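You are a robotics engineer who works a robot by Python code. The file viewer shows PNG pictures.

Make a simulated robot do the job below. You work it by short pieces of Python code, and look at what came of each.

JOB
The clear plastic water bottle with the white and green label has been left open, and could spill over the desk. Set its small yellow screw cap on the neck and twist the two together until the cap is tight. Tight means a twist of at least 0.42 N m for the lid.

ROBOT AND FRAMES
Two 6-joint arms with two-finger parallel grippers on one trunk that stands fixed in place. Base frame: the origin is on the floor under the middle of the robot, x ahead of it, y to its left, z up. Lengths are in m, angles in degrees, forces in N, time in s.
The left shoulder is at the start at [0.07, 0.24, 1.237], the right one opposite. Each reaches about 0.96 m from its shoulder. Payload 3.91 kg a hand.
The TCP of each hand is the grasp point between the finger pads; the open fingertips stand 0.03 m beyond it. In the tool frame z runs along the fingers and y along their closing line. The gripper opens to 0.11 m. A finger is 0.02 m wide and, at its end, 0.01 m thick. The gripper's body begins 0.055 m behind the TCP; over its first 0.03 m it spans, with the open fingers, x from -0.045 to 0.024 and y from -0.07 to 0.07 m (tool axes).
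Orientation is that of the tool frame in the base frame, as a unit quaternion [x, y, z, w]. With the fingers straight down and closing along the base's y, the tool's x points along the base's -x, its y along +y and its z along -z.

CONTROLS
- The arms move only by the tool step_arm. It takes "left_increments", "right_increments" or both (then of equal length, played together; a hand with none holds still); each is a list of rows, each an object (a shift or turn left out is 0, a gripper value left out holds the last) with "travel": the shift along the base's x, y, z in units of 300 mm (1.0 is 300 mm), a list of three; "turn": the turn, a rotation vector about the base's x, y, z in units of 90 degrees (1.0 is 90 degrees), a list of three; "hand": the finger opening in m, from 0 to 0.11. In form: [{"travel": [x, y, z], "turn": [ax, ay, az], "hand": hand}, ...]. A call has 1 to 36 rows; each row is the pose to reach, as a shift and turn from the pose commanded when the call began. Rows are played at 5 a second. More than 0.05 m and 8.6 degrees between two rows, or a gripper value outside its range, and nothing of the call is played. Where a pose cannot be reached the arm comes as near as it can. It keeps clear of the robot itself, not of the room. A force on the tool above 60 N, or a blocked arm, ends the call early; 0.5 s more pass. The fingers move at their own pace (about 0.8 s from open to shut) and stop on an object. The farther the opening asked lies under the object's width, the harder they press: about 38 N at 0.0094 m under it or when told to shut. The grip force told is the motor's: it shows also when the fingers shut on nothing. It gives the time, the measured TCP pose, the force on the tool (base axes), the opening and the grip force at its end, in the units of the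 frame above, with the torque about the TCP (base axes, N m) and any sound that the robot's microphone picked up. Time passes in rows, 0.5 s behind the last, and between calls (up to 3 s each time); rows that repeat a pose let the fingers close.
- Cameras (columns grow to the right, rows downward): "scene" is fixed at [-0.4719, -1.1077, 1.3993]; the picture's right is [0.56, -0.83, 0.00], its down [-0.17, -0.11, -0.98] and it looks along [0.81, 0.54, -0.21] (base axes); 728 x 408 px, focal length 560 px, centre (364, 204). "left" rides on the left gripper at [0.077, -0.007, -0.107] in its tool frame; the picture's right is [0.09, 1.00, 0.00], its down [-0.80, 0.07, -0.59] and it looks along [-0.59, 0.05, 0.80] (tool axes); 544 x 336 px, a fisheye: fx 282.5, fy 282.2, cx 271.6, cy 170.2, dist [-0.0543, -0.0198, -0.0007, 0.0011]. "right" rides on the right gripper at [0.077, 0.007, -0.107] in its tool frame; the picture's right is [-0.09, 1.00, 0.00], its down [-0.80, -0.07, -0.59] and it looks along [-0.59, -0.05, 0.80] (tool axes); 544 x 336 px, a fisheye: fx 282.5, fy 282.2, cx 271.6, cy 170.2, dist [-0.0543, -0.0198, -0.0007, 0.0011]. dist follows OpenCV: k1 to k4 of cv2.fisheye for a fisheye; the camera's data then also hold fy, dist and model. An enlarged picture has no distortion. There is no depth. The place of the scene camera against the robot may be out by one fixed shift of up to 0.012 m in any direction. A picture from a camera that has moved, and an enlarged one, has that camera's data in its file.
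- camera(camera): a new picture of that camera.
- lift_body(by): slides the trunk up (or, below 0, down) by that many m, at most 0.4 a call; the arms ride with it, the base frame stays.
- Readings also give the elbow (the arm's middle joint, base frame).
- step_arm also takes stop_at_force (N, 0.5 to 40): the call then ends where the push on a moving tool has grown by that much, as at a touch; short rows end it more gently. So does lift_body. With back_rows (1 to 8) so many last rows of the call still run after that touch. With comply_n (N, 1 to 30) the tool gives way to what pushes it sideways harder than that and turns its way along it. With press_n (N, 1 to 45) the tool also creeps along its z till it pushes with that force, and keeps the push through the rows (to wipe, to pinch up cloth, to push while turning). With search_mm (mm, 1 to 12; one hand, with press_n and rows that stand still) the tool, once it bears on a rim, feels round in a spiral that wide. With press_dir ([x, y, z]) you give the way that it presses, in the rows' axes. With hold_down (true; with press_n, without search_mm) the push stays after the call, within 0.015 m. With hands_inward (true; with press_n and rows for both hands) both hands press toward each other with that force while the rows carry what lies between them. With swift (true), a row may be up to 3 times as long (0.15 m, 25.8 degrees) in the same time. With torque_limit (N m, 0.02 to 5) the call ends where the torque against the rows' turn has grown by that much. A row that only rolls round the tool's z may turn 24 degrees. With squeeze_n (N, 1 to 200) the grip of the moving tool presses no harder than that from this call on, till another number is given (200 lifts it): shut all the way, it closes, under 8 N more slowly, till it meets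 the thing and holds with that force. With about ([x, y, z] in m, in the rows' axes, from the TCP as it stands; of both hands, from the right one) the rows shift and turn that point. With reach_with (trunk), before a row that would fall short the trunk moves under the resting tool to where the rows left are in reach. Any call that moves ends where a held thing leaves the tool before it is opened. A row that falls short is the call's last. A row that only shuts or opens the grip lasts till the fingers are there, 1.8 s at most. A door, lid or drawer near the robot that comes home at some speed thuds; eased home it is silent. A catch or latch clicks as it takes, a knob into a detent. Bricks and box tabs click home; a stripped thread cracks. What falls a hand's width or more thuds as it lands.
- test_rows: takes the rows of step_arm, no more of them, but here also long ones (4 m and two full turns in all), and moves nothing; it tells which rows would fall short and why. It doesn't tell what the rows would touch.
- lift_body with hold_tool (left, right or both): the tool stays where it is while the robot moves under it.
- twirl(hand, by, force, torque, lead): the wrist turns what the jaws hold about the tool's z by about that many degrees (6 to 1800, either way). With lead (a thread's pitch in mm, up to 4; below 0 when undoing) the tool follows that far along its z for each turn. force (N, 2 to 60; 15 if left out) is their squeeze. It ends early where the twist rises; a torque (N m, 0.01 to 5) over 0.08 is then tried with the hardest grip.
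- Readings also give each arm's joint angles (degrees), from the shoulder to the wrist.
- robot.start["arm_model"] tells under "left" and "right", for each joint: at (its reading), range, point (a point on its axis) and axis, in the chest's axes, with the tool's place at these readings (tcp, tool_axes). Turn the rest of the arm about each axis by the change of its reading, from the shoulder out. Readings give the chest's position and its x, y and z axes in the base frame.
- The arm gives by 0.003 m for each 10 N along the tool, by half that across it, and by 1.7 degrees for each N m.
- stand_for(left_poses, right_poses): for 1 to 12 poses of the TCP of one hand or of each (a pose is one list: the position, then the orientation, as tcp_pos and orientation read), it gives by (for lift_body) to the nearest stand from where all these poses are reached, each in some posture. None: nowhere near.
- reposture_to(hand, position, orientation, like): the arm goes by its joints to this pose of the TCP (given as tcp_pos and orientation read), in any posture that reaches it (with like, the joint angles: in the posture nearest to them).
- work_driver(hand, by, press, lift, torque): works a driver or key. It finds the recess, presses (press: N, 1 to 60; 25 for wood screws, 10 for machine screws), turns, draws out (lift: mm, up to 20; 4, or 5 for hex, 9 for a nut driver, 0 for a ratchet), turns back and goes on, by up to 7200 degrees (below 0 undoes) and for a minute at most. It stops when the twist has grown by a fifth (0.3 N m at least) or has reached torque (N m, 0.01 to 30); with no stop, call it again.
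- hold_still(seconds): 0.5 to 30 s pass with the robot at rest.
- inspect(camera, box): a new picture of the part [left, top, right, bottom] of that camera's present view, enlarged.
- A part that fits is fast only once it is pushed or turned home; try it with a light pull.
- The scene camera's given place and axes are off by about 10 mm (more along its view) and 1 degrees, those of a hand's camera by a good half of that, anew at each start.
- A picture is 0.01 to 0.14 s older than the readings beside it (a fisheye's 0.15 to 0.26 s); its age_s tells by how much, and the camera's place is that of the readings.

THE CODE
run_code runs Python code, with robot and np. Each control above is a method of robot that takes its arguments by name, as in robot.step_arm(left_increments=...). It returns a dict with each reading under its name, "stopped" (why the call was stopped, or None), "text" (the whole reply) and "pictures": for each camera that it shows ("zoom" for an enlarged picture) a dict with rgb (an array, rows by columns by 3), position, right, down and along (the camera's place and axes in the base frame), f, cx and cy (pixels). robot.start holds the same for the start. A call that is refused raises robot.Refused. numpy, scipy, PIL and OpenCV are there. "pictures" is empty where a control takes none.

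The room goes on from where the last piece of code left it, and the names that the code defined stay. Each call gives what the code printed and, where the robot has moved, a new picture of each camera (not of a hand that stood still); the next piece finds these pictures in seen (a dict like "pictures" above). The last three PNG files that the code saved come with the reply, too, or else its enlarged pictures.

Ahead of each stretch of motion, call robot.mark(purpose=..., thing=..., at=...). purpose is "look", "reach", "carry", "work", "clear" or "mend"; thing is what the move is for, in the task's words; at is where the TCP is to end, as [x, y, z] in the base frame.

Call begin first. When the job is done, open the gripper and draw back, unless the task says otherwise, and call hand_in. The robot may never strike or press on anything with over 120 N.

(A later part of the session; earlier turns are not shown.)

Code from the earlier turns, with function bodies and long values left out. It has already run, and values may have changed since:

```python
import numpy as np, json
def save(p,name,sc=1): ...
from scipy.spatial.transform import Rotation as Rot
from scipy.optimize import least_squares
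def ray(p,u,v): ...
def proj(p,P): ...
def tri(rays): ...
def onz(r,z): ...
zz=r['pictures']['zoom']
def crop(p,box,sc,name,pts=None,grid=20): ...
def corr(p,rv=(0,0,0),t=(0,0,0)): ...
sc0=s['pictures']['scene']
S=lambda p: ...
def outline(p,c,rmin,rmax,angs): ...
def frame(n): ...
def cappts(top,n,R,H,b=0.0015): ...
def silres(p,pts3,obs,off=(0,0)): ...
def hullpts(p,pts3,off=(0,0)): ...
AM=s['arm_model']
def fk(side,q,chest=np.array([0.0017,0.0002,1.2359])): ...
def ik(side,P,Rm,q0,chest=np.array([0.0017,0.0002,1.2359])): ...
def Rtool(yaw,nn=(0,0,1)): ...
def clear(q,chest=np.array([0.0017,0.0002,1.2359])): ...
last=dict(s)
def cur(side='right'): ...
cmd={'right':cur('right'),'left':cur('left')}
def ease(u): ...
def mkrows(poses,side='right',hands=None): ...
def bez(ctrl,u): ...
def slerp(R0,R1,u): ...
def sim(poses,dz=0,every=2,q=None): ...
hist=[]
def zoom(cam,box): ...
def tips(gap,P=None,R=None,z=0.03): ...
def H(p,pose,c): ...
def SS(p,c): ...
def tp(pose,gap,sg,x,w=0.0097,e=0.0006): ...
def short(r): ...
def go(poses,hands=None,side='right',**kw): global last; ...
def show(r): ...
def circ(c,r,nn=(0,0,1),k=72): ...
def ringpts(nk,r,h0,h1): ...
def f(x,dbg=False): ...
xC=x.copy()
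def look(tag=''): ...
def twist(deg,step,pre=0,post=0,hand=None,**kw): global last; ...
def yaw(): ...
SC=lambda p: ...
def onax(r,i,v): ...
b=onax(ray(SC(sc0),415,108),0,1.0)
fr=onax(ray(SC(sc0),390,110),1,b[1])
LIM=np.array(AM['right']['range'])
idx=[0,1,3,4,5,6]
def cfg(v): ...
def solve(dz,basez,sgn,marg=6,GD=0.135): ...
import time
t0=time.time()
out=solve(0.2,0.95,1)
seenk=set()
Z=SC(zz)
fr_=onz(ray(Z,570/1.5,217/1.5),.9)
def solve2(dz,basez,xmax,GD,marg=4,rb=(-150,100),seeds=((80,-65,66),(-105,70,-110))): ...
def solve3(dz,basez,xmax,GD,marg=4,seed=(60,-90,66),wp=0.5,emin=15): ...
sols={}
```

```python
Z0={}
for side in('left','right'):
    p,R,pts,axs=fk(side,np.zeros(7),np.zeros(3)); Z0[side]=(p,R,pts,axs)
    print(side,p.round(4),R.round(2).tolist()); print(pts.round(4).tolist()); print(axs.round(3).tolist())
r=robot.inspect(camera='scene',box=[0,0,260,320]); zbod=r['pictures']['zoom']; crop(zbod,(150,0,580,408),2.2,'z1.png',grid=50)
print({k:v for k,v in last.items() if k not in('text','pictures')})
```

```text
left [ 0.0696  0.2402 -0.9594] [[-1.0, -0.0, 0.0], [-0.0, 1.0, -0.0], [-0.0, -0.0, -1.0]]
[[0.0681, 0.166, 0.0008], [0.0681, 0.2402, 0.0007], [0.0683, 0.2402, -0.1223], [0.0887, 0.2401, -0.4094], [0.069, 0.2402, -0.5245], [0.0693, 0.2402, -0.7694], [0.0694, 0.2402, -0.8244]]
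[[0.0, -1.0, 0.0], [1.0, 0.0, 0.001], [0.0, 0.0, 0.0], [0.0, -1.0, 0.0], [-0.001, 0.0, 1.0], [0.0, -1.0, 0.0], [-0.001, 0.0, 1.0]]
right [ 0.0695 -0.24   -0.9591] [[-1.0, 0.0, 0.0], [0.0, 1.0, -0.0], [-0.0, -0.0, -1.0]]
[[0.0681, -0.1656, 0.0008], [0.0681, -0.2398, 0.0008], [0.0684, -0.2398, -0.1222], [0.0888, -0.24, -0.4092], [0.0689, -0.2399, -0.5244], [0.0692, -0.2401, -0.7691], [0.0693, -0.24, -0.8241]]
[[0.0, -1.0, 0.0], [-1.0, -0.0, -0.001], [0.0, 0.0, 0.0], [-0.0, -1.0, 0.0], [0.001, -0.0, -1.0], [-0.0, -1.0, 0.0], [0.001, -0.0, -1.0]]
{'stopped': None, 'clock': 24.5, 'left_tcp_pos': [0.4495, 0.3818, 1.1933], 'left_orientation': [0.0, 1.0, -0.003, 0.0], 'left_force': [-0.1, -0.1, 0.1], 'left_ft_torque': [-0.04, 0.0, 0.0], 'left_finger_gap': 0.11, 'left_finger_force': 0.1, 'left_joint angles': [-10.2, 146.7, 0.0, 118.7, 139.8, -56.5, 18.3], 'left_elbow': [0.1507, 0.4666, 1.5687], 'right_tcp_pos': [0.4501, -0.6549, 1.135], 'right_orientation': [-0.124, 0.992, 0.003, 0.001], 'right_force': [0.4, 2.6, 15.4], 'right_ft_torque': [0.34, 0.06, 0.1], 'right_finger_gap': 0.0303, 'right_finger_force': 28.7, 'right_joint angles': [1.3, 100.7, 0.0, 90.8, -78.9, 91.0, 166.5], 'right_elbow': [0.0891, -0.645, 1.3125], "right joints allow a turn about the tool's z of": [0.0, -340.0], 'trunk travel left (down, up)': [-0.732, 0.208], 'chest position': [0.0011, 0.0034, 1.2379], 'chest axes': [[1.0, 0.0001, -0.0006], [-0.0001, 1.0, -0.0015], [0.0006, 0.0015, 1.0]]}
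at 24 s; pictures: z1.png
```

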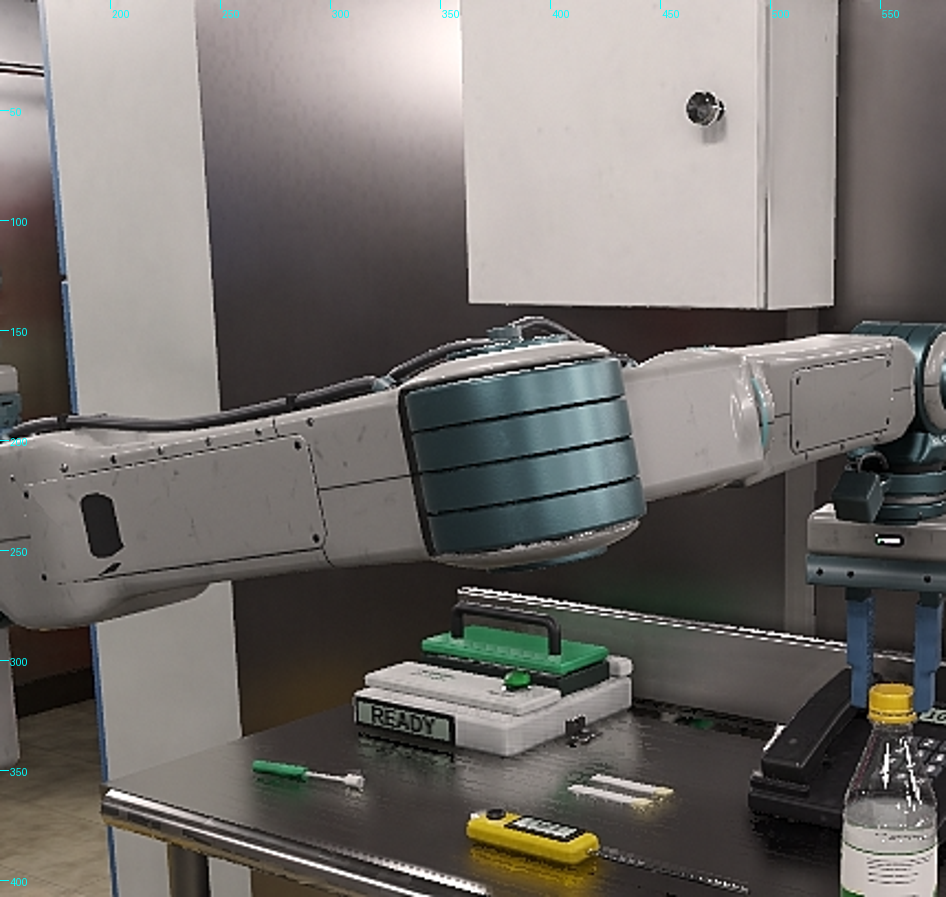

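```python
R00=np.diag([-1.,1,-1])
def aik(side,P,Rm,dz,up,flip):
    sg=1 if side=='left' else -1; P=np.atleast_2d(P); Rm=Rm.reshape(-1,3,3); dz=np.broadcast_to(dz,len(P))
    Sh=np.stack([np.full(len(P),0.0712),np.full(len(P),sg*0.24),1.2362+dz],1)
    W=P-0.19*Rm[:,:,2]; w=W-Sh; d2=(w**2).sum(1)
    l1=np.hypot(.41,.02); l2=np.hypot(.36,.02); o=np.arctan2(.02,.41)+np.arctan2(.02,.36)
    with np.errstate(invalid='ignore'):
        e=np.arccos((d2-l1**2-l2**2)/(2*l1*l2))+o
        A=.41+.02*np.sin(e)+.36*np.cos(e); B=.02-.02*np.cos(e)+.36*np.sin(e)
        j2=np.arcsin(sg*w[:,1]/A)
    if up: j2=np.pi-j2
    j1=np.arctan2(w[:,0],-w[:,2])-np.arctan2(B,A*np.cos(j2))
    bad=~np.isfinite(j1); j1[bad]=0;j2[bad]=0;e[bad]=0
    R2=Rot.from_euler('YX',np.stack([-j1,sg*j2],1)); R4=R2*Rot.from_euler('Y',-e[:,None])
    M=np.swapaxes(R4.as_matrix(),1,2)@Rm@R00
    b=np.arccos(np.clip(M[:,2,2],-1,1)); k=1 if flip else -1
    a=np.arctan2(k*M[:,1,2],k*M[:,0,2]); c=np.arctan2(k*M[:,2,1],-k*M[:,2,0])
    q=np.degrees(np.stack([j1,j2,0*j1,e,sg*a,-k*b,sg*c],1)); q[bad]=np.nan
    return q,Sh+R2.apply([.02,0,-.41]),W
print(aik('right',cur()[0],cur()[1].as_matrix(),0,True,False)[0].round(1),aik('left',cur('left')[0],cur('left')[1].as_matrix(),0,True,True)[0].round(1))
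def marg(q,use=(0,1,3,4,5,6)):
    u=list(use); return np.nan_to_num(np.minimum(q[:,u]-LIM[u,0],LIM[u,1]-q[:,u]).min(1),nan=-99)
BOX=[([.40,-1.25,0.0],[1.0,.17,.9]),([.67,-.11,.9],[.92,.1,.97]),([.78,-.08,.9],[.88,.08,1.02]),([.69,-.6,.9],[.93,-.38,1.0]),([.49,-.36,.9],[.55,-.22,.925]),([.85,-.32,1.34],[1.1,.08,2.0]),([.98,-2,0],[1.1,2,2.5])]
def envd(Pt):
    return np.min([np.linalg.norm(np.maximum(np.maximum(np.array(lo)-Pt,Pt-np.array(hi)),0),axis=-1) for lo,hi in BOX],0)
def build(X):
    pr=X[:,:3]; tl=np.radians(X[:,3]); az=np.radians(X[:,4]); dz=X[:,5]; GD=X[:,6]; ph=np.radians(X[:,7]); sk=np.radians(X[:,8])
    a=np.stack([np.sin(tl)*np.cos(az),np.sin(tl)*np.sin(az),-np.cos(tl)],1)
    xr=np.stack([-np.sin(az),np.cos(az),0*az],1); Rr=np.stack([xr,np.cross(a,xr),a],2)
    h=np.stack([np.cos(ph),np.sin(ph),0*ph],1); u=h-a*(h*a).sum(1)[:,None]; u/=np.linalg.norm(u,axis=1)[:,None]
    lz=u*np.cos(sk)[:,None]+a*np.sin(sk)[:,None]; lx=u*np.sin(sk)[:,None]-a*np.cos(sk)[:,None]
    Rl=np.stack([lx,np.cross(lz,lx),lz],2); pl=pr+a*GD[:,None]-lz*0.008
    return pr,Rr,pl,Rl,dz,a
def score(X,rup,rflip,mm=5):
    pr,Rr,pl,Rl,dz,a=build(X)
    qr,er,wr=aik('right',pr,Rr,dz,rup,rflip); ql,el,wl=aik('left',pl,Rl,dz,False,True)
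    m=np.minimum(marg(qr,(0,1,3,4,5)),marg(ql)); m=np.minimum(m,np.nan_to_num(np.minimum(qr[:,3],ql[:,3])-20,nan=-99))
    cl=np.min([envd(pr+a*0.225)-.035,envd(pl)-.04,envd(pl-Rl[:,:,2]*.08+Rl[:,:,1]*.045)-.04,envd(pl-Rl[:,:,2]*.08-Rl[:,:,1]*.045)-.04,envd(wl)-.05,envd(el)-.08,envd((el+wl)/2)-.06,envd(pr-a*.125)-.1,envd(wr)-.05,envd(er)-.08],0)
    return X[:,3]+0.3*np.abs(X[:,8])+10*np.maximum(0,mm-m)+3000*np.maximum(0,0.035-cl),qr,ql,m,cl
from scipy.optimize import differential_evolution as de
best={}
for rup,rflip,xm in((True,False,.8),(False,False,.55),(False,False,.65),(False,False,.72),(False,False,.85)):
    bd=[(.3,xm),(-.45,.15),(1.05,1.5),(0,55),(-60,200),(-.2,.2),(.11,.19),(-150,-20),(-35,35)]
    so=de(lambda X:score(X.T,rup,rflip)[0],bd,vectorized=True,updating='deferred',popsize=40,maxiter=500,seed=1,polish=False,tol=1e-4)
    X=so.x[None]; sc_,qr,ql,m,cl=score(X,rup,rflip); best[rup,xm]=so.x
    print(rup,xm,sc_.round(1),X[0].round(3),'\n   R',qr[0].round(0),'L',ql[0].round(0),m.round(1),cl.round(3),'pl',build(X)[2].round(3))
```

```text
[[  1.1 101.1   0.   91.  -78.5  90.8 166.7]] [[-10.3 146.   -0.  118.5 139.4 -56.8  18.3]]
True 0.8 [54.9] [   0.355   -0.207    1.131   44.402   71.973    0.2      0.19  -107.494  -34.998] 
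   R [-59. 142.  -0. 139. 114.  27.  48.] L [   1.  -18.    0.   89.   62. -107.   87.] [5.] [0.035] pl [[ 0.399 -0.073  0.996]]
False 0.55 [35.3] [   0.521   -0.188    1.154   35.288   52.472    0.2      0.19  -116.541   -0.053] 
   R [  16.    9.    0.  123. -141.  110. -120.] L [  31.  -18.    0.   60.   40. -102.   76.] [5.] [0.035] pl [[ 0.59  -0.095  1.003]]
False 0.65 [37.2] [  0.65    0.079   1.404  37.208  50.866  -0.199   0.15  -86.795  -0.001] 
   R [ 123.  -18.    0.   25. -149.  110. -102.] L [  89.    8.    0.   64.   72. -107.  122.] [5.] [0.119] pl [[0.705 0.157 1.288]]
False 0.72 [31.1] [  0.715   0.04    1.205  31.052  92.235   0.2     0.176 -69.865   0.   ] 
   R [  53.  -18.    0.   63. -159.  110. -160.] L [ 28.   5.   0.  75.  60. -76. 102.] [5.] [0.035] pl [[0.709 0.137 1.058]]
False 0.85 [24.5] [  0.752  -0.216   1.232  24.507  44.117   0.2     0.154 -72.552   0.01 ] 
   R [  51.    3.    0.   78. -159.  110. -126.] L [ 52. -18.   0.  25.  75. -51.  61.] [5.] [0.035] pl [[ 0.795 -0.164  1.093]]
at 24 s; pictures: none, as the robot has not moved
```

```python
cand={}
for xm in(.52,.58,.64,.70):
    bd=[(xm-.005,xm),(-.35,-.1),(1.1,1.3),(15,45),(20,100),(.195,.2),(.13,.165),(-130,-50),(-8,8)]
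    so=de(lambda X:score(X.T,False,False,6)[0],bd,vectorized=True,updating='deferred',popsize=30,maxiter=400,seed=1,polish=False,tol=1e-5)
    X=so.x[None]; sc_,qr,ql,m,cl=score(X,False,False,6); cand[xm]=so.x
    pr,Rr,pl,Rl,dz,a=build(X)
    print(xm,sc_.round(1),X[0].round(3),'\n   R',qr[0].round(0),'L',ql[0].round(0),m.round(1),cl.round(3),'pl',pl.round(3),'base',(pr+a*.235).round(3))
    print('   ',robot.stand_for(left_poses=[list(pl[0])+list(Rot.from_matrix(Rl[0]).as_quat())],right_poses=[list(pr[0])+list(Rot.from_matrix(Rr[0]).as_quat())])['text'])
CH2=np.array([0.0031,0.0002,1.4354])
def jpath(side,qa,qb,n=8):
    for u in np.linspace(0,1,n+1):
        q=np.array(qa)*(1-u)+np.array(qb)*u; p,R,pts,_=fk(side,q,CH2)
        print('  ',round(u,2),p.round(3),'z',R[:,2].round(2),'tilt',round(np.degrees(np.arccos(np.clip(-R[2,2],-1,1)))),'elb',pts[3].round(2))
X=cand[.58][None]; sc_,qr,ql,m,cl=score(X,False,False,6)
jpath('right',last['right_joint angles'],qr[0]); jpath('left',last['left_joint angles'],ql[0])
```

```text
0.52 [38.1] [   0.515   -0.153    1.147   38.073   52.255    0.2      0.165 -110.471   -0.002] 
   R [  14.    1.    0.  124. -148.  109. -123.] L [  25.  -17.    0.   75.   40. -101.   78.] [6.] [0.035] pl [[ 0.579 -0.066  1.022]] base [[ 0.604 -0.038  0.962]]
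    by: None
0.58 [40.3] [   0.58    -0.172    1.212   40.301   33.447    0.2      0.165 -112.805   -0.   ] 
   R [  24.   -0.    0.  121. -158.  109. -109.] L [ 40. -17.   0.  57.  48. -93.  69.] [6.] [0.035] pl [[ 0.67  -0.106  1.09 ]] base [[ 0.707 -0.088  1.032]]
    by: 0.2
0.64 [38.4] [   0.635   -0.201    1.216   38.4     56.068    0.2      0.165 -119.566   -0.001] 
   R [  34.   10.    0.  104. -136.  109. -124.] L [ 59. -17.   0.  26.  42. -97.  76.] [6.] [0.035] pl [[ 0.695 -0.11   1.092]] base [[ 0.717 -0.08   1.032]]
    by: None
0.7 [31.1] [  0.7    -0.214   1.225  30.829  34.283   0.2     0.165 -84.343  -0.436] 
   R [  41.    4.    0.   95. -158.  109. -114.] L [ 52. -17.   0.  26.  71. -61.  56.] [6.] [0.035] pl [[ 0.768 -0.159  1.085]] base [[ 0.799 -0.146  1.023]]
    by: None
   0.0 [ 0.45  -0.656  1.334] z [ 0.    0.01 -1.  ] tilt 0 elb [ 0.09 -0.64  1.51]
   0.12 [ 0.455 -0.631  1.261] z [ 0.02  0.05 -1.  ] tilt 3 elb [ 0.09 -0.65  1.42]
   0.25 [ 0.469 -0.588  1.201] z [ 0.05  0.09 -0.99] tilt 6 elb [ 0.1  -0.64  1.34]
   0.38 [ 0.49  -0.53   1.156] z [ 0.11  0.13 -0.99] tilt 10 elb [ 0.12 -0.6   1.26]
   0.5 [ 0.515 -0.461  1.13 ] z [ 0.18  0.17 -0.97] tilt 14 elb [ 0.15 -0.56  1.19]
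   0.62 [ 0.54  -0.386  1.124] z [ 0.27  0.21 -0.94] tilt 20 elb [ 0.18 -0.49  1.13]
   0.75 [ 0.561 -0.31   1.137] z [ 0.37  0.26 -0.89] tilt 27 elb [ 0.21 -0.41  1.09]
   0.88 [ 0.576 -0.237  1.168] z [ 0.46  0.31 -0.83] tilt 34 elb [ 0.24 -0.33  1.07]
   1.0 [ 0.58  -0.171  1.212] z [ 0.54  0.36 -0.76] tilt 40 elb [ 0.26 -0.24  1.07]
   0.0 [0.449 0.38  1.395] z [ 0. -0. -1.] tilt 0 elb [0.15 0.47 1.77]
   0.12 [0.482 0.455 1.404] z [ 0.19 -0.14 -0.97] tilt 14 elb [0.11 0.57 1.68]
   0.25 [0.507 0.525 1.374] z [ 0.35 -0.26 -0.9 ] tilt 25 elb [0.09 0.64 1.55]
   0.38 [0.536 0.566 1.305] z [ 0.44 -0.35 -0.82] tilt 35 elb [0.1  0.65 1.41]
   0.5 [0.577 0.553 1.21 ] z [ 0.48 -0.46 -0.75] tilt 41 elb [0.14 0.61 1.27]
   0.62 [0.628 0.472 1.115] z [ 0.44 -0.58 -0.68] tilt 47 elb [0.2  0.53 1.17]
   0.75 [0.677 0.321 1.051] z [ 0.33 -0.72 -0.61] tilt 52 elb [0.26 0.41 1.11]
   0.88 [0.7   0.118 1.04 ] z [ 0.14 -0.83 -0.54] tilt 57 elb [0.32 0.27 1.11]
   1.0 [ 0.671 -0.106  1.09 ] z [-0.11 -0.87 -0.49] tilt 61 elb [0.34 0.12 1.15]
at 24 s; pictures: scene
```

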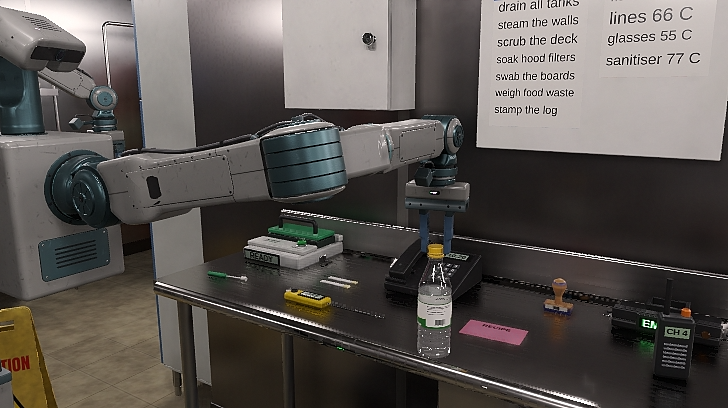

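```python
def pl_(P,R): return [float(v) for v in list(P)+list((R if isinstance(R,Rot) else Rot.from_matrix(R)).as_quat())]
def sf(side,q):
    p,R,_,_=fk(side,np.array(q,float),CH2); return robot.stand_for(**{side+'_poses':[pl_(p,R)]})['text']
t0=time.time()
for k,xx in list(cand.items())+[('U',best[True,.8])]:
    X=xx[None]; sc_,qr,ql,m,cl=score(X,k=='U',False,6)
    print(k,'R',sf('right',qr[0]),'L',sf('left',ql[0]))
print(time.time()-t0)
for j1,e in((15,85),(30,65),(45,45)):
    print(j1,e,[(j2,sf('left',[j1,j2,0,e,55,-90,70])) for j2 in(-20,-17,-13,-8)])
print(time.time()-t0)
```

```text
0.52 R by: 0.2 L by: None
0.58 R by: 0.2 L by: 0.0
0.64 R by: 0.2 L by: 0.0
0.7 R by: 0.2 L by: -0.1
U R by: -0.1 L by: -0.5
1.7188363075256348
15 85 [(-20, 'by: -0.4'), (-17, 'by: -0.3'), (-13, 'by: -0.2'), (-8, 'by: 0.0')]
30 65 [(-20, 'by: -0.3'), (-17, 'by: -0.2'), (-13, 'by: 0.0'), (-8, 'by: 0.0')]
45 45 [(-20, 'by: -0.1'), (-17, 'by: 0.0'), (-13, 'by: 0.0'), (-8, 'by: 0.0')]
3.716076135635376
at 24 s; pictures: scene
```

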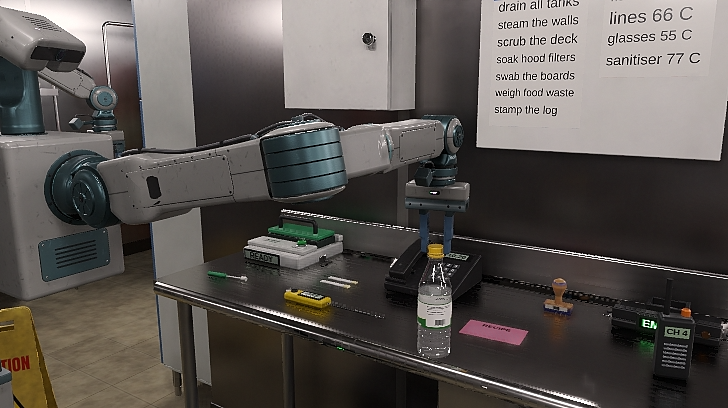

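```python
X=cand[.58][None]; pr,Rr,pl,Rl,dz,a=build(X); PINR=pl_(pr[0],Rr[0])
def okl(q):
    p,R,_,_=fk('left',np.array(q,float),CH2); return robot.stand_for(left_poses=[pl_(p,R)],right_poses=[PINR])['by']
def okr(q):
    p,R,_,_=fk('right',np.array(q,float),CH2); return robot.stand_for(right_poses=[pl_(p,R),PINR])['by']
for j1,e in((15,85),(25,70),(35,60),(45,45),(55,25)):
    print(j1,e,[(j2,okl([j1,j2,0,e,55,-85,70])) for j2 in(-21,-18,-15,-12,-8,-4)])
print('L j6',[(j6,okl([40,-12,0,55,50,j6,70])) for j6 in(-80,-95,-103,-110)])
print('R j7',[(j7,okr([30,5,0,108,-145,109,j7])) for j7 in(-165,-120,-60,0,60,120,165)])
print('R j6',[(j6,okr([30,5,0,108,-145,j6,-100])) for j6 in(109,111,113)])
print('R j5',[(j5,okr([30,5,0,108,j5,108,-100])) for j5 in(-158,-160,-162)])
```

```text
15 85 [(-21, None), (-18, None), (-15, None), (-12, 0.2), (-8, 0.2), (-4, 0.2)]
25 70 [(-21, None), (-18, None), (-15, None), (-12, 0.2), (-8, 0.2), (-4, 0.2)]
35 60 [(-21, None), (-18, None), (-15, 0.2), (-12, 0.2), (-8, 0.2), (-4, 0.2)]
45 45 [(-21, None), (-18, 0.2), (-15, 0.2), (-12, 0.2), (-8, 0.2), (-4, 0.2)]
55 25 [(-21, None), (-18, None), (-15, None), (-12, None), (-8, None), (-4, None)]
L j6 [(-80, 0.2), (-95, 0.2), (-103, 0.2), (-110, 0.2)]
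R j7 [(-165, 0.2), (-120, 0.2), (-60, 0.2), (0, 0.2), (60, 0.2), (120, 0.2), (165, 0.2)]
R j6 [(109, 0.2), (111, 0.2), (113, 0.2)]
R j5 [(-158, 0.2), (-160, 0.2), (-162, 0.2)]
at 24 s; pictures: scene
```

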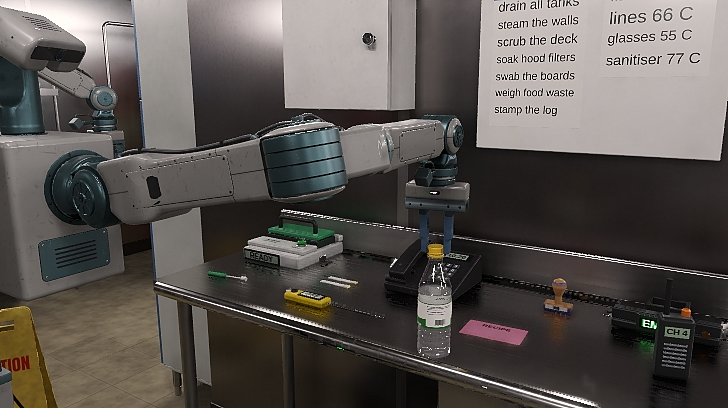

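```python
def score2(X):
    sc_,qr,ql,m,cl=score(X,False,False,5)
    lim=lambda q:-np.clip(10+0.3*(q[:,0]-25),9,16)
    pen=np.maximum(0,lim(ql)-ql[:,1])+np.maximum(0,lim(qr)-qr[:,1])+np.maximum(0,44-ql[:,3])+np.maximum(0,44-qr[:,3])
    return sc_+10*np.nan_to_num(pen,nan=99),qr,ql,m,cl
cand={}
for xm,yr in((.5,(-.3,.1)),(.55,(-.3,.1)),(.6,(-.3,.1)),(.65,(-.3,.1)),(.70,(-.3,-.1)),(.7,(-.1,.1)),(.74,(-.3,-.1)),(.74,(-.1,.1))):
    bd=[(xm-.02,xm),yr,(1.1,1.3),(15,48),(10,110),(.199,.2),(.13,.18),(-130,-40),(-15,15)]
    so=min([de(lambda X:score2(X.T)[0],bd,vectorized=True,updating='deferred',popsize=30,maxiter=300,seed=sd_,polish=False,tol=1e-5) for sd_ in(1,2)],key=lambda o:o.fun)
    X=so.x[None]; sc_,qr,ql,m,cl=score2(X); cand[xm,yr[0]]=so.x
    pr,Rr,pl,Rl,dz,a=build(X)
    print(xm,sc_.round(1),X[0].round(3),'\n   R',qr[0].round(0),'L',ql[0].round(0),m.round(1),cl.round(3),'pl',pl.round(3),'base',(pr+a*.235).round(3),robot.stand_for(left_poses=[pl_(pl[0],Rl[0])],right_poses=[pl_(pr[0],Rr[0])])['text'])
```

```text
0.5 [42.1] [  0.5    -0.1     1.14   40.91   58.008   0.2     0.18  -97.519  -3.993] 
   R [  11.   -9.    0.  125. -153.  110. -133.] L [ 15.  -9.   0.  87.  50. -92.  80.] [5.] [0.035] pl [[0.562 0.007 1.008]] base [[0.581 0.031 0.962]] by: 0.2
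0.55 [40.] [   0.53    -0.112    1.142   40.01    61.12     0.2      0.18  -115.501    0.018] 
   R [  16.   -5.    0.  119. -148.  110. -133.] L [  30.  -11.    0.   68.   41. -110.   81.] [5.] [0.035] pl [[ 0.588 -0.005  1.01 ]] base [[0.603 0.02  0.962]] by: 0.2
0.6 [38.3] [   0.6     -0.181    1.217   38.291   31.869    0.2      0.18  -111.872    0.001] 
   R [  27.    1.    0.  118. -159.  110. -108.] L [ 46. -16.   0.  45.  52. -88.  64.] [5.] [0.035] pl [[ 0.696 -0.115  1.079]] base [[ 0.724 -0.104  1.032]] by: 0.2
0.65 [37.7] [   0.631   -0.194    1.218   37.67    53.128    0.2      0.18  -110.824   -0.03 ] 
   R [  33.    8.    0.  106. -140.  110. -122.] L [ 48. -16.   0.  44.  44. -93.  78.] [5.] [0.035] pl [[ 0.698 -0.1    1.081]] base [[ 0.717 -0.079  1.032]] by: 0.2
0.7 [34.7] [  0.7    -0.188   1.265  34.748  33.963   0.2     0.175 -76.628  -0.003] 
   R [  44.    1.    0.   97. -159.  110. -112.] L [ 45. -16.   0.  44.  67. -59.  63.] [5.] [0.035] pl [[ 0.78  -0.124  1.123]] base [[ 0.811 -0.113  1.072]] by: 0.2
0.7 [34.7] [  0.7     0.003   1.219  34.686  76.25    0.2     0.145 -45.861  -0.   ] 
   R [  47.  -16.    0.   79. -158.  110. -145.] L [ 18.  -6.   0.  90.  44. -50. 100.] [5.] [0.035] pl [[0.713 0.088 1.102]] base [[0.732 0.133 1.026]] by: 0.2
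0.74 [31.4] [  0.74   -0.18    1.277  31.445  39.503   0.2     0.159 -71.712   0.003] 
   R [  51.    0.    0.   86. -159.  110. -118.] L [ 47. -16.   0.  44.  66. -56.  69.] [5.] [0.035] pl [[ 0.801 -0.12   1.143]] base [[ 0.835 -0.102  1.077]] by: 0.2
0.74 [32.2] [  0.73    0.011   1.257  32.222  76.728   0.2     0.151 -88.473  -0.   ] 
   R [  55.  -16.    0.   70. -159.  110. -145.] L [ 45.   2.   0.  59.  60. -92.  95.] [5.] [0.035] pl [[0.748 0.096 1.133]] base [[0.759 0.133 1.058]] by: 0.2
at 24 s; pictures: scene
```

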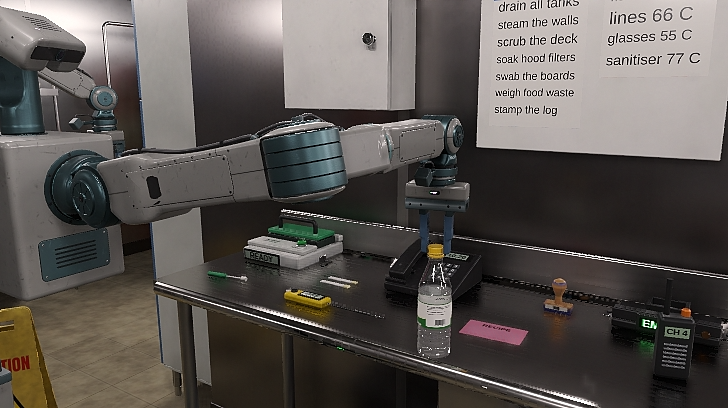

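```python
XM=np.array([[0.52,-0.10,1.14,42,60,0.2,0.175,-104,0]])
sc_,qrM,qlM,m,cl=score2(XM); prM,RrM,plM,RlM,_,aM=[v[0] for v in build(XM)]
print(qrM.round(0),qlM.round(0),m,cl,plM,robot.stand_for(left_poses=[pl_(plM,RlM),pl_(plM-RlM[:,2]*0.09,RlM)],right_poses=[pl_(prM,RrM)]*2)['text'])
P0,R0=cmd['right']
robot.mark(purpose='carry',thing='water bottle, by its cap, to the other hand',at=[float(v) for v in prM])
r=go([(P0+[0,0,dz],R0) for dz in(0.001,0.003,0.005,0.008,0.011,0.014,0.017,0.018,0.018,0.018)],hands=0.0,squeeze_n=200)
G=look()
```

```text
[[  13.   -7.    0.  121. -150.  108. -133.]] [[  21.  -10.    0.   83.   43. -100.   82.]] [6.68644761] [0.03779241] [0.57882817 0.00765314 1.01494382] by: 0.2
clock: 26.5
right_tcp_pos: [0.4514, -0.6588, 1.1415]
right_orientation: [-0.12, 0.993, 0.002, -0.003]
right_force: [-0.6, -0.4, -4.2]
right_mean force: [0.21, 0.3, -4.2]
right_ft_torque: [0.02, -0.02, -0.03]
right_finger_gap: 0.0302
right_finger_force: 37.5
right_joint angles: [0.1, 103.2, 0.0, 90.3, -76.7, 90.3, 166.5]
right joints allow a turn about the tool's z of: [0.0, -330.0]
at 27 s; pictures: scene, right, left, z1.png, z2.png, z3.png
```

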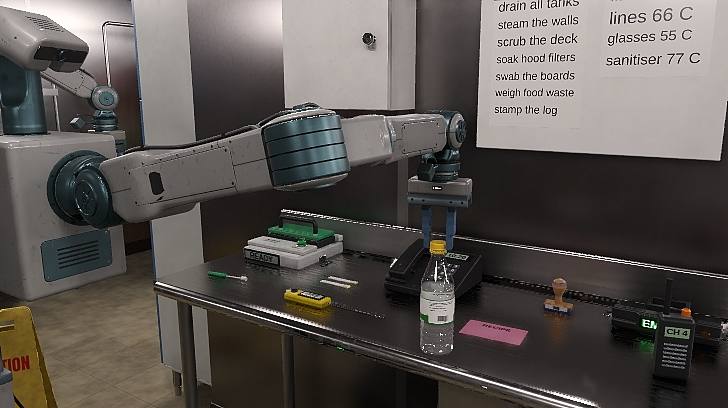

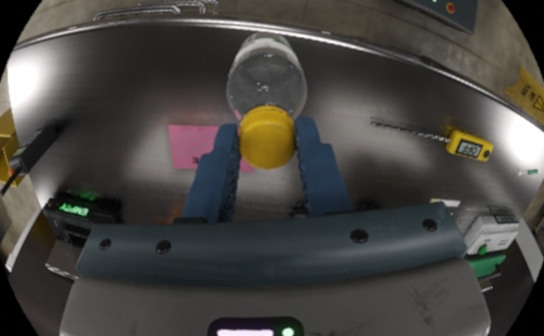

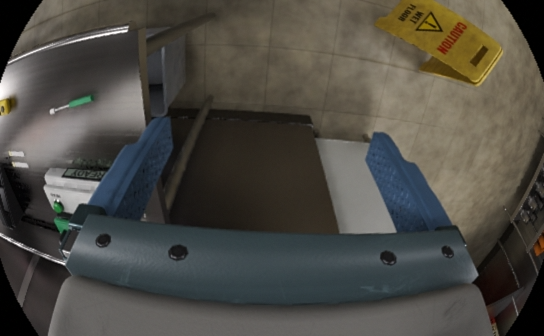

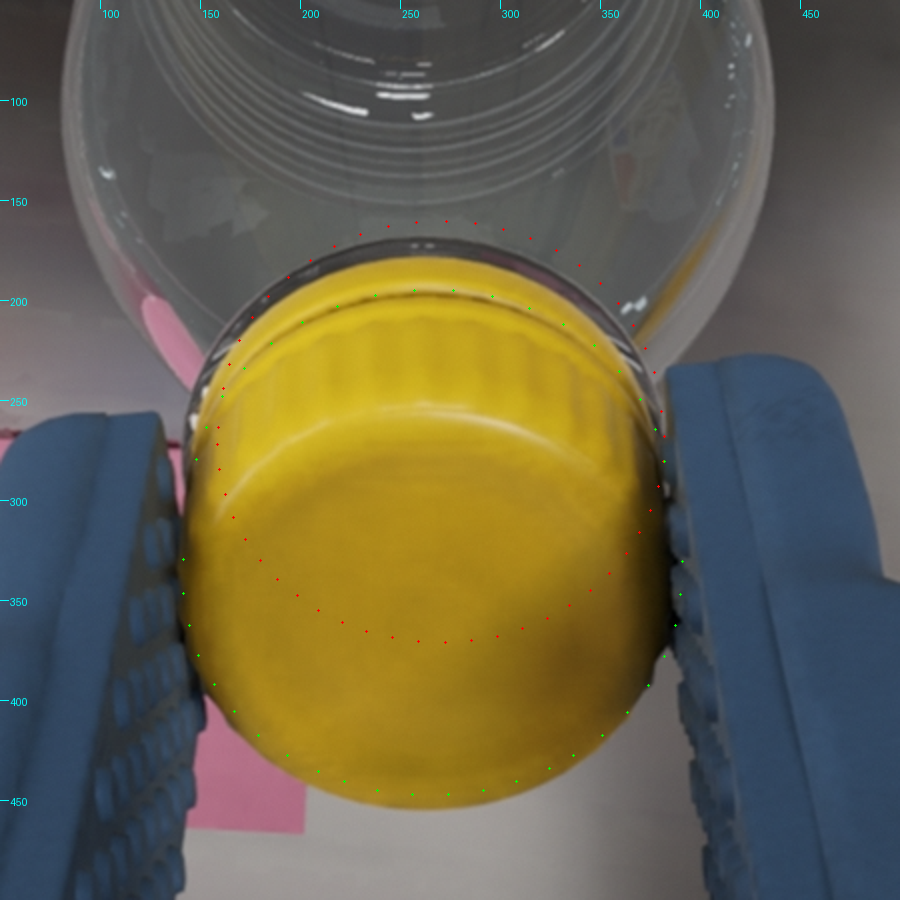

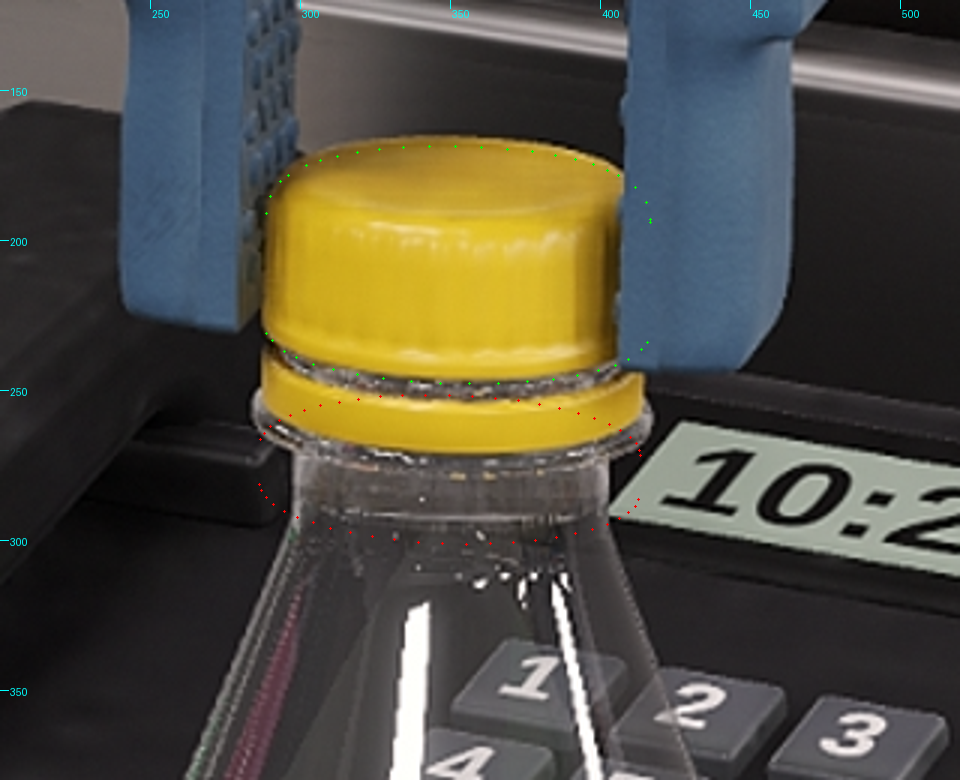

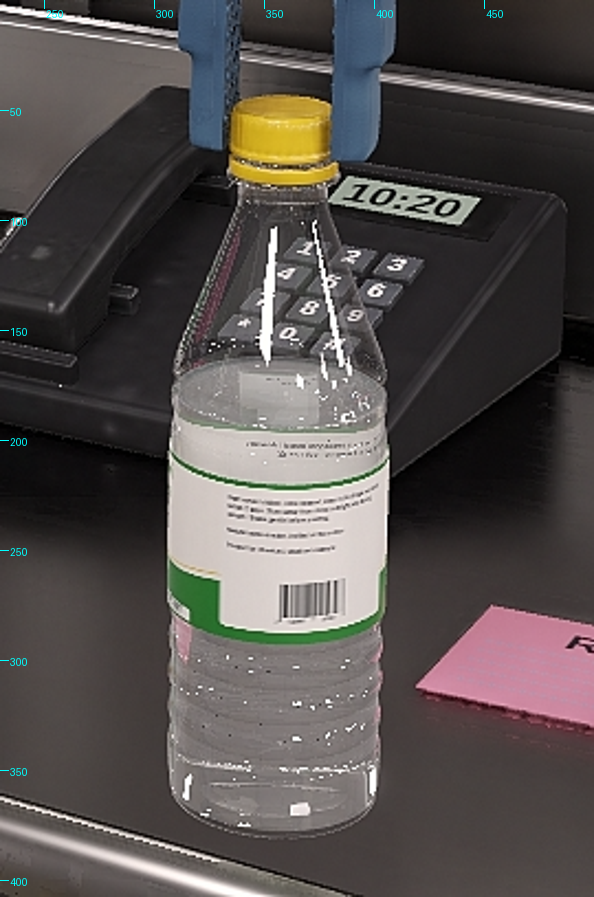

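```python
HOME=np.array([0.4525,-0.658,1.1335])
robot.mark(purpose='carry',thing='water bottle, by its cap, to the other hand',at=[float(v) for v in prM])
r=robot.lift_body(by=0.2); last=r; hist.append(r); print(r['text'])
cmd={'right':cur('right'),'left':cur('left')}
# plan: right posture change on the way, bottle upright
for Pm,tl in(([0.485,-0.56,1.21],2),([0.49,-0.52,1.19],5)):
    Rm=Rtool(-30,[-np.sin(np.radians(tl))*.5,-np.sin(np.radians(tl))*.866,np.cos(np.radians(tl))])
    q=aik('right',np.array(Pm),Rm.as_matrix(),0.2,False,False)[0][0]; print(q.round(0)); jpath('right',last['right_joint angles'],q,5)
for back in(0.10,0.16):
    Pl=plM-RlM[:,2]*back
    q=aik('left',Pl,RlM,0.2,False,True)[0][0]; print(Pl,q.round(0)); jpath('left',last['left_joint angles'],q,8)
```

```text
clock: 29.6
left_tcp_pos: [0.4499, 0.377, 1.394]
left_orientation: [0.0, 1.0, -0.001, -0.001]
left_force: [-0.2, -0.7, -0.8]
left_ft_torque: [0.0, -0.03, 0.02]
left_finger_gap: 0.11
left_finger_force: 0.0
left_joint angles: [-10.1, 146.5, 0.0, 118.8, 139.6, -56.5, 18.5]
left_elbow: [0.1486, 0.4651, 1.7699]
right_tcp_pos: [0.4517, -0.659, 1.343]
right_orientation: [-0.119, 0.993, 0.002, -0.004]
right_force: [0.2, -0.4, -4.6]
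right_ft_torque: [0.03, -0.01, -0.02]
right_finger_gap: 0.0302
right_finger_force: 37.6
right_joint angles: [0.3, 103.2, 0.0, 90.2, -76.7, 90.5, 166.5]
right_elbow: [0.0912, -0.6363, 1.5302]
trunk travel left (down, up): [-0.932, 0.008]
chest position: [0.0049, -0.0021, 1.4368]
chest axes: [[1.0, 0.0, -0.0028], [0.0, 1.0, 0.0016], [0.0028, -0.0016, 1.0]]
[  19.   63.    0.  100. -112.  112. -139.]
   0.0 [ 0.45  -0.657  1.347] z [-0.  0. -1.] tilt 0 elb [ 0.09 -0.64  1.53]
   0.2 [ 0.445 -0.651  1.311] z [-0.02  0.02 -1.  ] tilt 1 elb [ 0.09 -0.65  1.47]
   0.4 [ 0.447 -0.638  1.278] z [-0.02  0.03 -1.  ] tilt 2 elb [ 0.09 -0.65  1.42]
   0.6 [ 0.455 -0.618  1.249] z [-0.02  0.03 -1.  ] tilt 2 elb [ 0.11 -0.64  1.36]
   0.8 [ 0.468 -0.591  1.226] z [-0.    0.03 -1.  ] tilt 2 elb [ 0.12 -0.63  1.31]
   1.0 [ 0.485 -0.56   1.211] z [ 0.02  0.03 -1.  ] tilt 2 elb [ 0.15 -0.61  1.27]
[  17.   59.    0.  104. -113.  111. -136.]
   0.0 [ 0.45  -0.657  1.347] z [-0.  0. -1.] tilt 0 elb [ 0.09 -0.64  1.53]
   0.2 [ 0.445 -0.645  1.303] z [-0.02  0.03 -1.  ] tilt 2 elb [ 0.09 -0.65  1.47]
   0.4 [ 0.448 -0.624  1.264] z [-0.02  0.05 -1.  ] tilt 3 elb [ 0.1  -0.65  1.41]
   0.6 [ 0.458 -0.596  1.231] z [-0.01  0.06 -1.  ] tilt 3 elb [ 0.11 -0.64  1.35]
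   0.8 [ 0.473 -0.561  1.206] z [ 0.01  0.07 -1.  ] tilt 4 elb [ 0.13 -0.62  1.29]
   1.0 [ 0.49  -0.52   1.191] z [ 0.04  0.08 -1.  ] tilt 5 elb [ 0.15 -0.59  1.24]
[0.58231865 0.08569594 1.07737089] [  23.   -1.    0.   91.   54. -107.   90.]
   0.0 [0.449 0.38  1.395] z [ 0. -0. -1.] tilt 0 elb [0.15 0.47 1.77]
   0.12 [0.455 0.433 1.38 ] z [ 0.08 -0.12 -0.99] tilt 8 elb [0.12 0.56 1.69]
   0.25 [0.463 0.474 1.342] z [ 0.14 -0.23 -0.96] tilt 16 elb [0.1  0.63 1.57]
   0.38 [0.475 0.493 1.284] z [ 0.19 -0.33 -0.92] tilt 23 elb [0.09 0.65 1.45]
   0.5 [0.495 0.481 1.214] z [ 0.22 -0.43 -0.88] tilt 29 elb [0.11 0.63 1.32]
   0.62 [0.521 0.432 1.146] z [ 0.21 -0.53 -0.82] tilt 35 elb [0.14 0.57 1.21]
   0.75 [0.55  0.346 1.092] z [ 0.17 -0.63 -0.76] tilt 40 elb [0.18 0.48 1.12]
   0.88 [0.574 0.227 1.066] z [ 0.09 -0.71 -0.69] tilt 46 elb [0.22 0.36 1.07]
   1.0 [0.583 0.086 1.078] z [-0.03 -0.78 -0.62] tilt 51 elb [0.25 0.23 1.07]
[0.58441294 0.13252161 1.11482713] [  26.    6.    0.   93.   62. -109.   94.]
   0.0 [0.449 0.38  1.395] z [ 0. -0. -1.] tilt 0 elb [0.15 0.47 1.77]
   0.12 [0.452 0.429 1.384] z [ 0.07 -0.12 -0.99] tilt 8 elb [0.12 0.56 1.69]
   0.25 [0.457 0.468 1.352] z [ 0.12 -0.23 -0.96] tilt 15 elb [0.09 0.62 1.58]
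   0.38 [0.468 0.486 1.302] z [ 0.17 -0.34 -0.93] tilt 22 elb [0.09 0.65 1.46]
   0.5 [0.487 0.478 1.242] z [ 0.19 -0.44 -0.88] tilt 29 elb [0.1  0.64 1.34]
   0.62 [0.513 0.437 1.182] z [ 0.19 -0.54 -0.82] tilt 35 elb [0.14 0.59 1.23]
   0.75 [0.543 0.363 1.134] z [ 0.15 -0.63 -0.76] tilt 40 elb [0.18 0.51 1.15]
   0.88 [0.57  0.259 1.109] z [ 0.08 -0.72 -0.69] tilt 46 elb [0.23 0.4  1.09]
   1.0 [0.585 0.133 1.115] z [-0.03 -0.78 -0.62] tilt 51 elb [0.27 0.28 1.08]
at 30 s; pictures: scene, right, left
```

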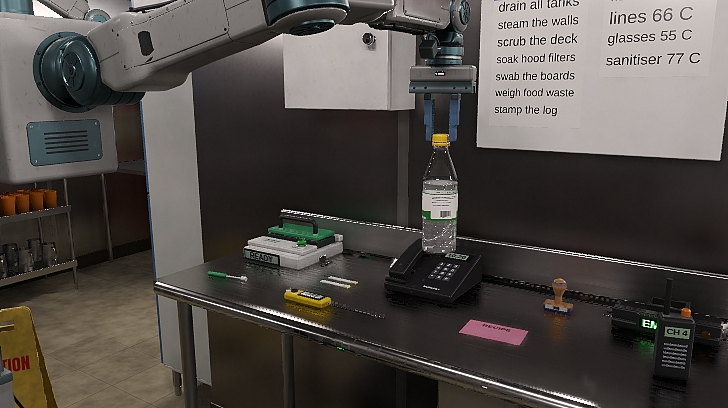

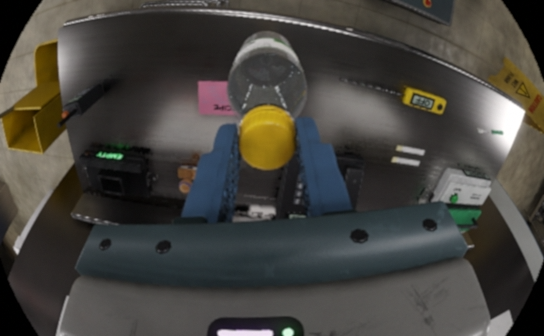

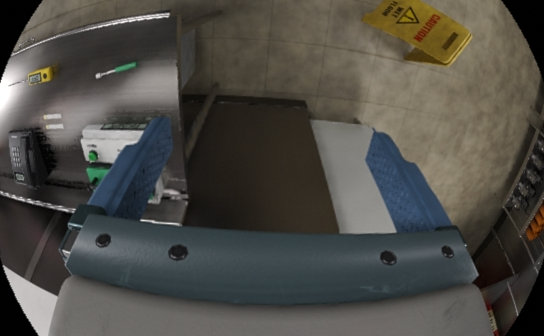

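```python
pw=[onz(ray(seen['left'],*uv),0) for uv in((315,121),(372,125),(250,103))]; print(np.round(pw,2))
assert min(p[0] for p in pw)>0.85
Pl=plM-RlM[:,2]*0.14; ql0=aik('left',Pl,RlM,0.2,False,True)[0][0]; print(Pl,ql0.round(1))
robot.mark(purpose='reach',thing='water bottle',at=[float(v) for v in plM])
try:
    r=robot.reposture_to(hand='left',position=[float(v) for v in Pl],orientation=[float(v) for v in Rot.from_matrix(RlM).as_quat()],like=[float(v) for v in ql0])
    last=r; hist.append(r); print(r['text']); cmd={'right':cur('right'),'left':cur('left')}
except robot.Refused as e: print('refused',e)
```

```text
[[ 1.09  0.69 -0.  ]
 [ 1.07  1.06 -0.  ]
 [ 1.01  0.3   0.  ]]
[0.58371484 0.11691305 1.10234172] [  24.9    3.5    0.    92.5   58.9 -108.4   92.8]
clock: 36.6
left_tcp_pos: [0.5825, 0.118, 1.1023]
left_orientation: [-0.514, 0.741, -0.344, -0.261]
left_force: [0.3, -0.2, 0.2]
left_ft_torque: [0.02, 0.0, -0.01]
left_finger_gap: 0.11
left_finger_force: 0.1
left_joint angles: [24.7, 3.8, 0.0, 93.0, 59.3, -108.5, 93.0]
left_elbow: [0.2575, 0.2656, 1.0715]
right_tcp_pos: [0.4531, -0.6582, 1.3438]
right_orientation: [-0.12, 0.993, 0.002, -0.002]
right_force: [0.4, 0.1, -3.8]
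right_ft_torque: [-0.01, -0.02, 0.0]
right_finger_gap: 0.0302
right_finger_force: 37.6
right_joint angles: [0.5, 103.1, 0.0, 90.5, -76.8, 90.6, 166.7]
right_elbow: [0.0899, -0.6395, 1.5295]
trunk travel left (down, up): [-0.932, 0.008]
chest position: [0.0042, -0.0033, 1.436]
chest axes: [[1.0, 0.0, -0.0028], [0.0, 1.0, 0.0022], [0.0028, -0.0022, 1.0]]
at 37 s; pictures: scene, left
```

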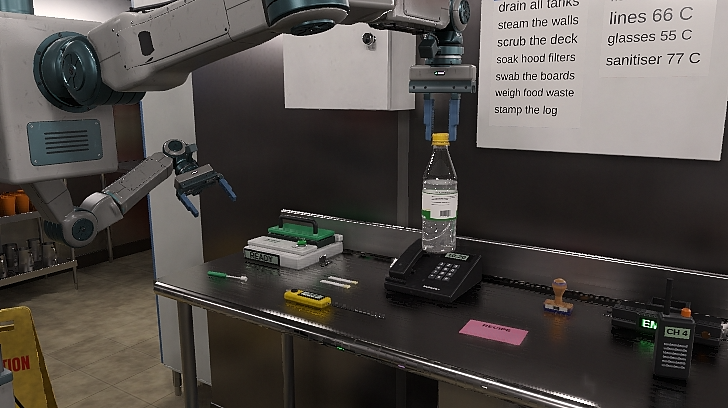

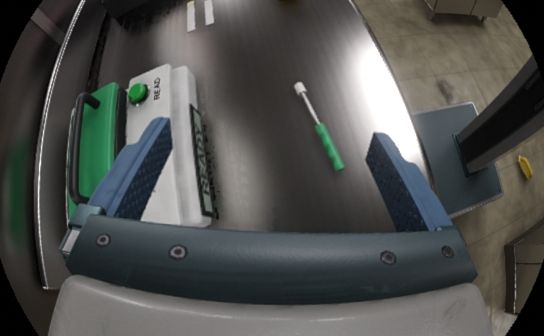

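```python
def Rtilt(tl,yaw_=-210,az=60):
    return Rtool(yaw_,[-np.sin(np.radians(tl))*np.cos(np.radians(az)),-np.sin(np.radians(tl))*np.sin(np.radians(az)),np.cos(np.radians(tl))])
Pm=np.array([0.485,-0.525,1.195]); Rm=Rtilt(8)
qm=aik('right',Pm,Rm.as_matrix(),0.2,False,False)[0][0]; RM=Rtilt(42); qM=aik('right',prM,RM.as_matrix(),0.2,False,False)[0][0]
print(qm.round(0),qM.round(0)); jpath('right',last['right_joint angles'],qm,5)
for u in np.linspace(0,1,9):
    P=Pm+(prM-Pm)*u; R=Rtilt(8+34*u); q=aik('right',P,R.as_matrix(),0.2,False,False)[0][0]; b=P+R.apply([0,0,.225]); print(q.round(0),b.round(3),round(float(envd(b))-.03,3))
assert 30<qm[6]<60 and qm[5]<111
robot.mark(purpose='carry',thing='water bottle, by its cap, to the other hand',at=[float(v) for v in prM])
try:
    r=robot.reposture_to(hand='right',position=[float(v) for v in Pm],orientation=[float(v) for v in Rm.as_quat()],like=[float(v) for v in qm])
    last=r; hist.append(r); show(r); cmd={'right':cur('right'),'left':cur('left')}
except robot.Refused as e: print('refused',e)
```

```text
[  15.   64.    0.  104. -106.  105.   45.] [  13.   -7.    0.  121. -150.  108.   47.]
   0.0 [ 0.45  -0.655  1.347] z [-0.  0. -1.] tilt 0 elb [ 0.09 -0.64  1.53]
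   0.2 [ 0.447 -0.642  1.306] z [-0.01  0.03 -1.  ] tilt 2 elb [ 0.09 -0.65  1.47]
   0.4 [ 0.451 -0.621  1.27 ] z [-0.    0.06 -1.  ] tilt 3 elb [ 0.09 -0.65  1.42]
   0.6 [ 0.459 -0.594  1.238] z [ 0.01  0.08 -1.  ] tilt 5 elb [ 0.1  -0.64  1.37]
   0.8 [ 0.471 -0.562  1.213] z [ 0.04  0.1  -0.99] tilt 6 elb [ 0.12 -0.63  1.31]
   1.0 [ 0.485 -0.525  1.196] z [ 0.07  0.12 -0.99] tilt 8 elb [ 0.14 -0.61  1.27]
[  15.   64.    0.  104. -106.  105.   45.] [ 0.501 -0.498  0.972] 0.042
[  15.   58.    0.  109. -107.  105.   50.] [ 0.513 -0.431  0.968] 0.038
[  16.   51.    0.  113. -110.  106.   55.] [ 0.526 -0.363  0.966] 0.011
[  17.   43.    0.  116. -114.  108.   58.] [ 0.538 -0.297  0.964] 0.009
[  17.   34.    0.  119. -119.  109.   59.] [ 0.55  -0.23   0.964] 0.009
[  17.   24.    0.  121. -126.  111.   59.] [ 0.562 -0.164  0.964] 0.034
[  17.   14.    0.  122. -133.  112.   56.] [ 0.573 -0.099  0.966] 0.036
[  15.    3.    0.  122. -142.  111.   52.] [ 0.584 -0.034  0.969] 0.039
[  13.   -7.    0.  121. -150.  108.   47.] [0.595 0.03  0.973] 0.043
refused it found no way there; nothing moved
at 37 s; pictures: scene
```

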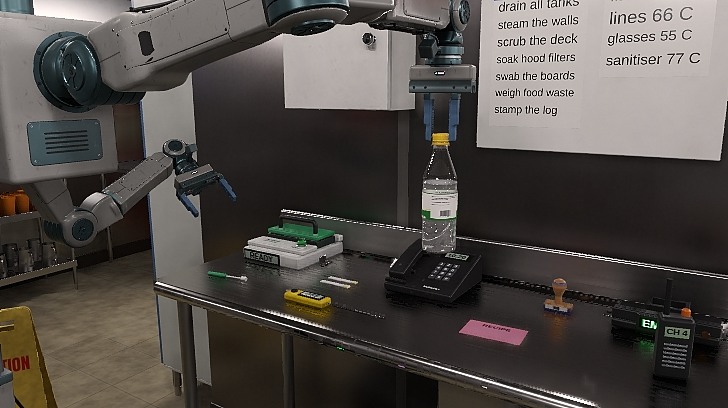

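```python
P0,R0=cmd['right']
poses=[(P0+(Pm-P0)*u,Rtilt(8*u,-346+136*u)) for u in np.linspace(0,1,19)[1:]]
print(robot.test_rows(right_increments=mkrows(poses))['text'])
print(robot.stand_for(right_poses=[pl_(Pm,Rm)])['text'])
qa=np.array(last['right_joint angles'])
poses2=[]
for u in np.linspace(0,1,19)[1:]:
    p,R,_,_=fk('right',qa+(qm-qa)*u,CH2); poses2.append((p,Rot.from_matrix(R)))
print(robot.test_rows(right_increments=mkrows(poses2))['text'])
tail=[(Pm+(prM-Pm)*u,Rtilt(8+34*u)) for u in np.linspace(0,1,13)[1:]]
print(robot.test_rows(right_increments=mkrows(poses2+tail))['text'])
```

```text
every row is in reach
by: 0.0
right hand would fall short: row 4, 5, 6, 7, 8 (row 4: the arm can't take that pose from this posture; short by 0.005 m and 3.0 degrees; another posture of the arm reaches the last pose; with reach_with the robot looks for a place from which the rows are in reach)
right hand would fall short: row 4, 5, 6, 7, 8 (row 4: the arm can't take that pose from this posture; short by 0.005 m and 3.0 degrees; another posture of the arm reaches the last pose; with reach_with the robot looks for a place from which the rows are in reach)
at 37 s; pictures: scene
```

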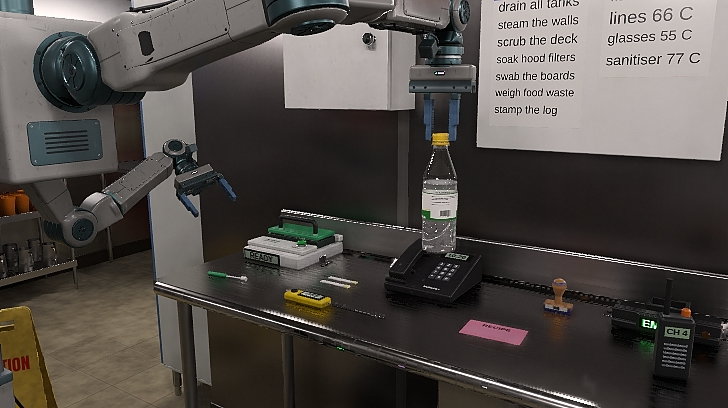

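```python
print('straight+tail:',robot.test_rows(right_increments=mkrows(poses+tail))['text'])
def jposes(qa,qb,us,side='right'):
    p0,R0_,_,_=fk(side,qa,CH2); dP=cmd[side][0]-p0; out=[]
    for u in us:
        p,R,_,_=fk(side,qa+(qb-qa)*u,CH2); out.append((p+dP*(1-u),Rot.from_matrix(R)))
    return out
for dy in(0,0.002,0.004,0.006,0.008,0.012):
    ps=[(p+[0,dy*min(1,(i+1)/3),0],R) for i,(p,R) in enumerate(jposes(qa,qm,np.linspace(0,1,19)[1:]))]
    t=robot.test_rows(right_increments=mkrows(ps+tail)); print(dy,t['text'])
print({k:v for k,v in t.items() if k!='pictures'})
```

```text
straight+tail: right hand would fall short: row 25, 26, 27, 28, 29, 30 (row 25: joint 2 at its end (1 is at the shoulder); short by 0.029 m and 2.0 degrees; another posture of the arm reaches the last pose; with reach_with the robot looks for a place from which the rows are in reach)
0 every row is in reach
0.002 every row is in reach
0.004 every row is in reach
0.006 every row is in reach
0.008 every row is in reach
0.012 every row is in reach
{'stopped': None, 'text': 'every row is in reach', 'every row is in reach': ''}
at 37 s; pictures: scene
```

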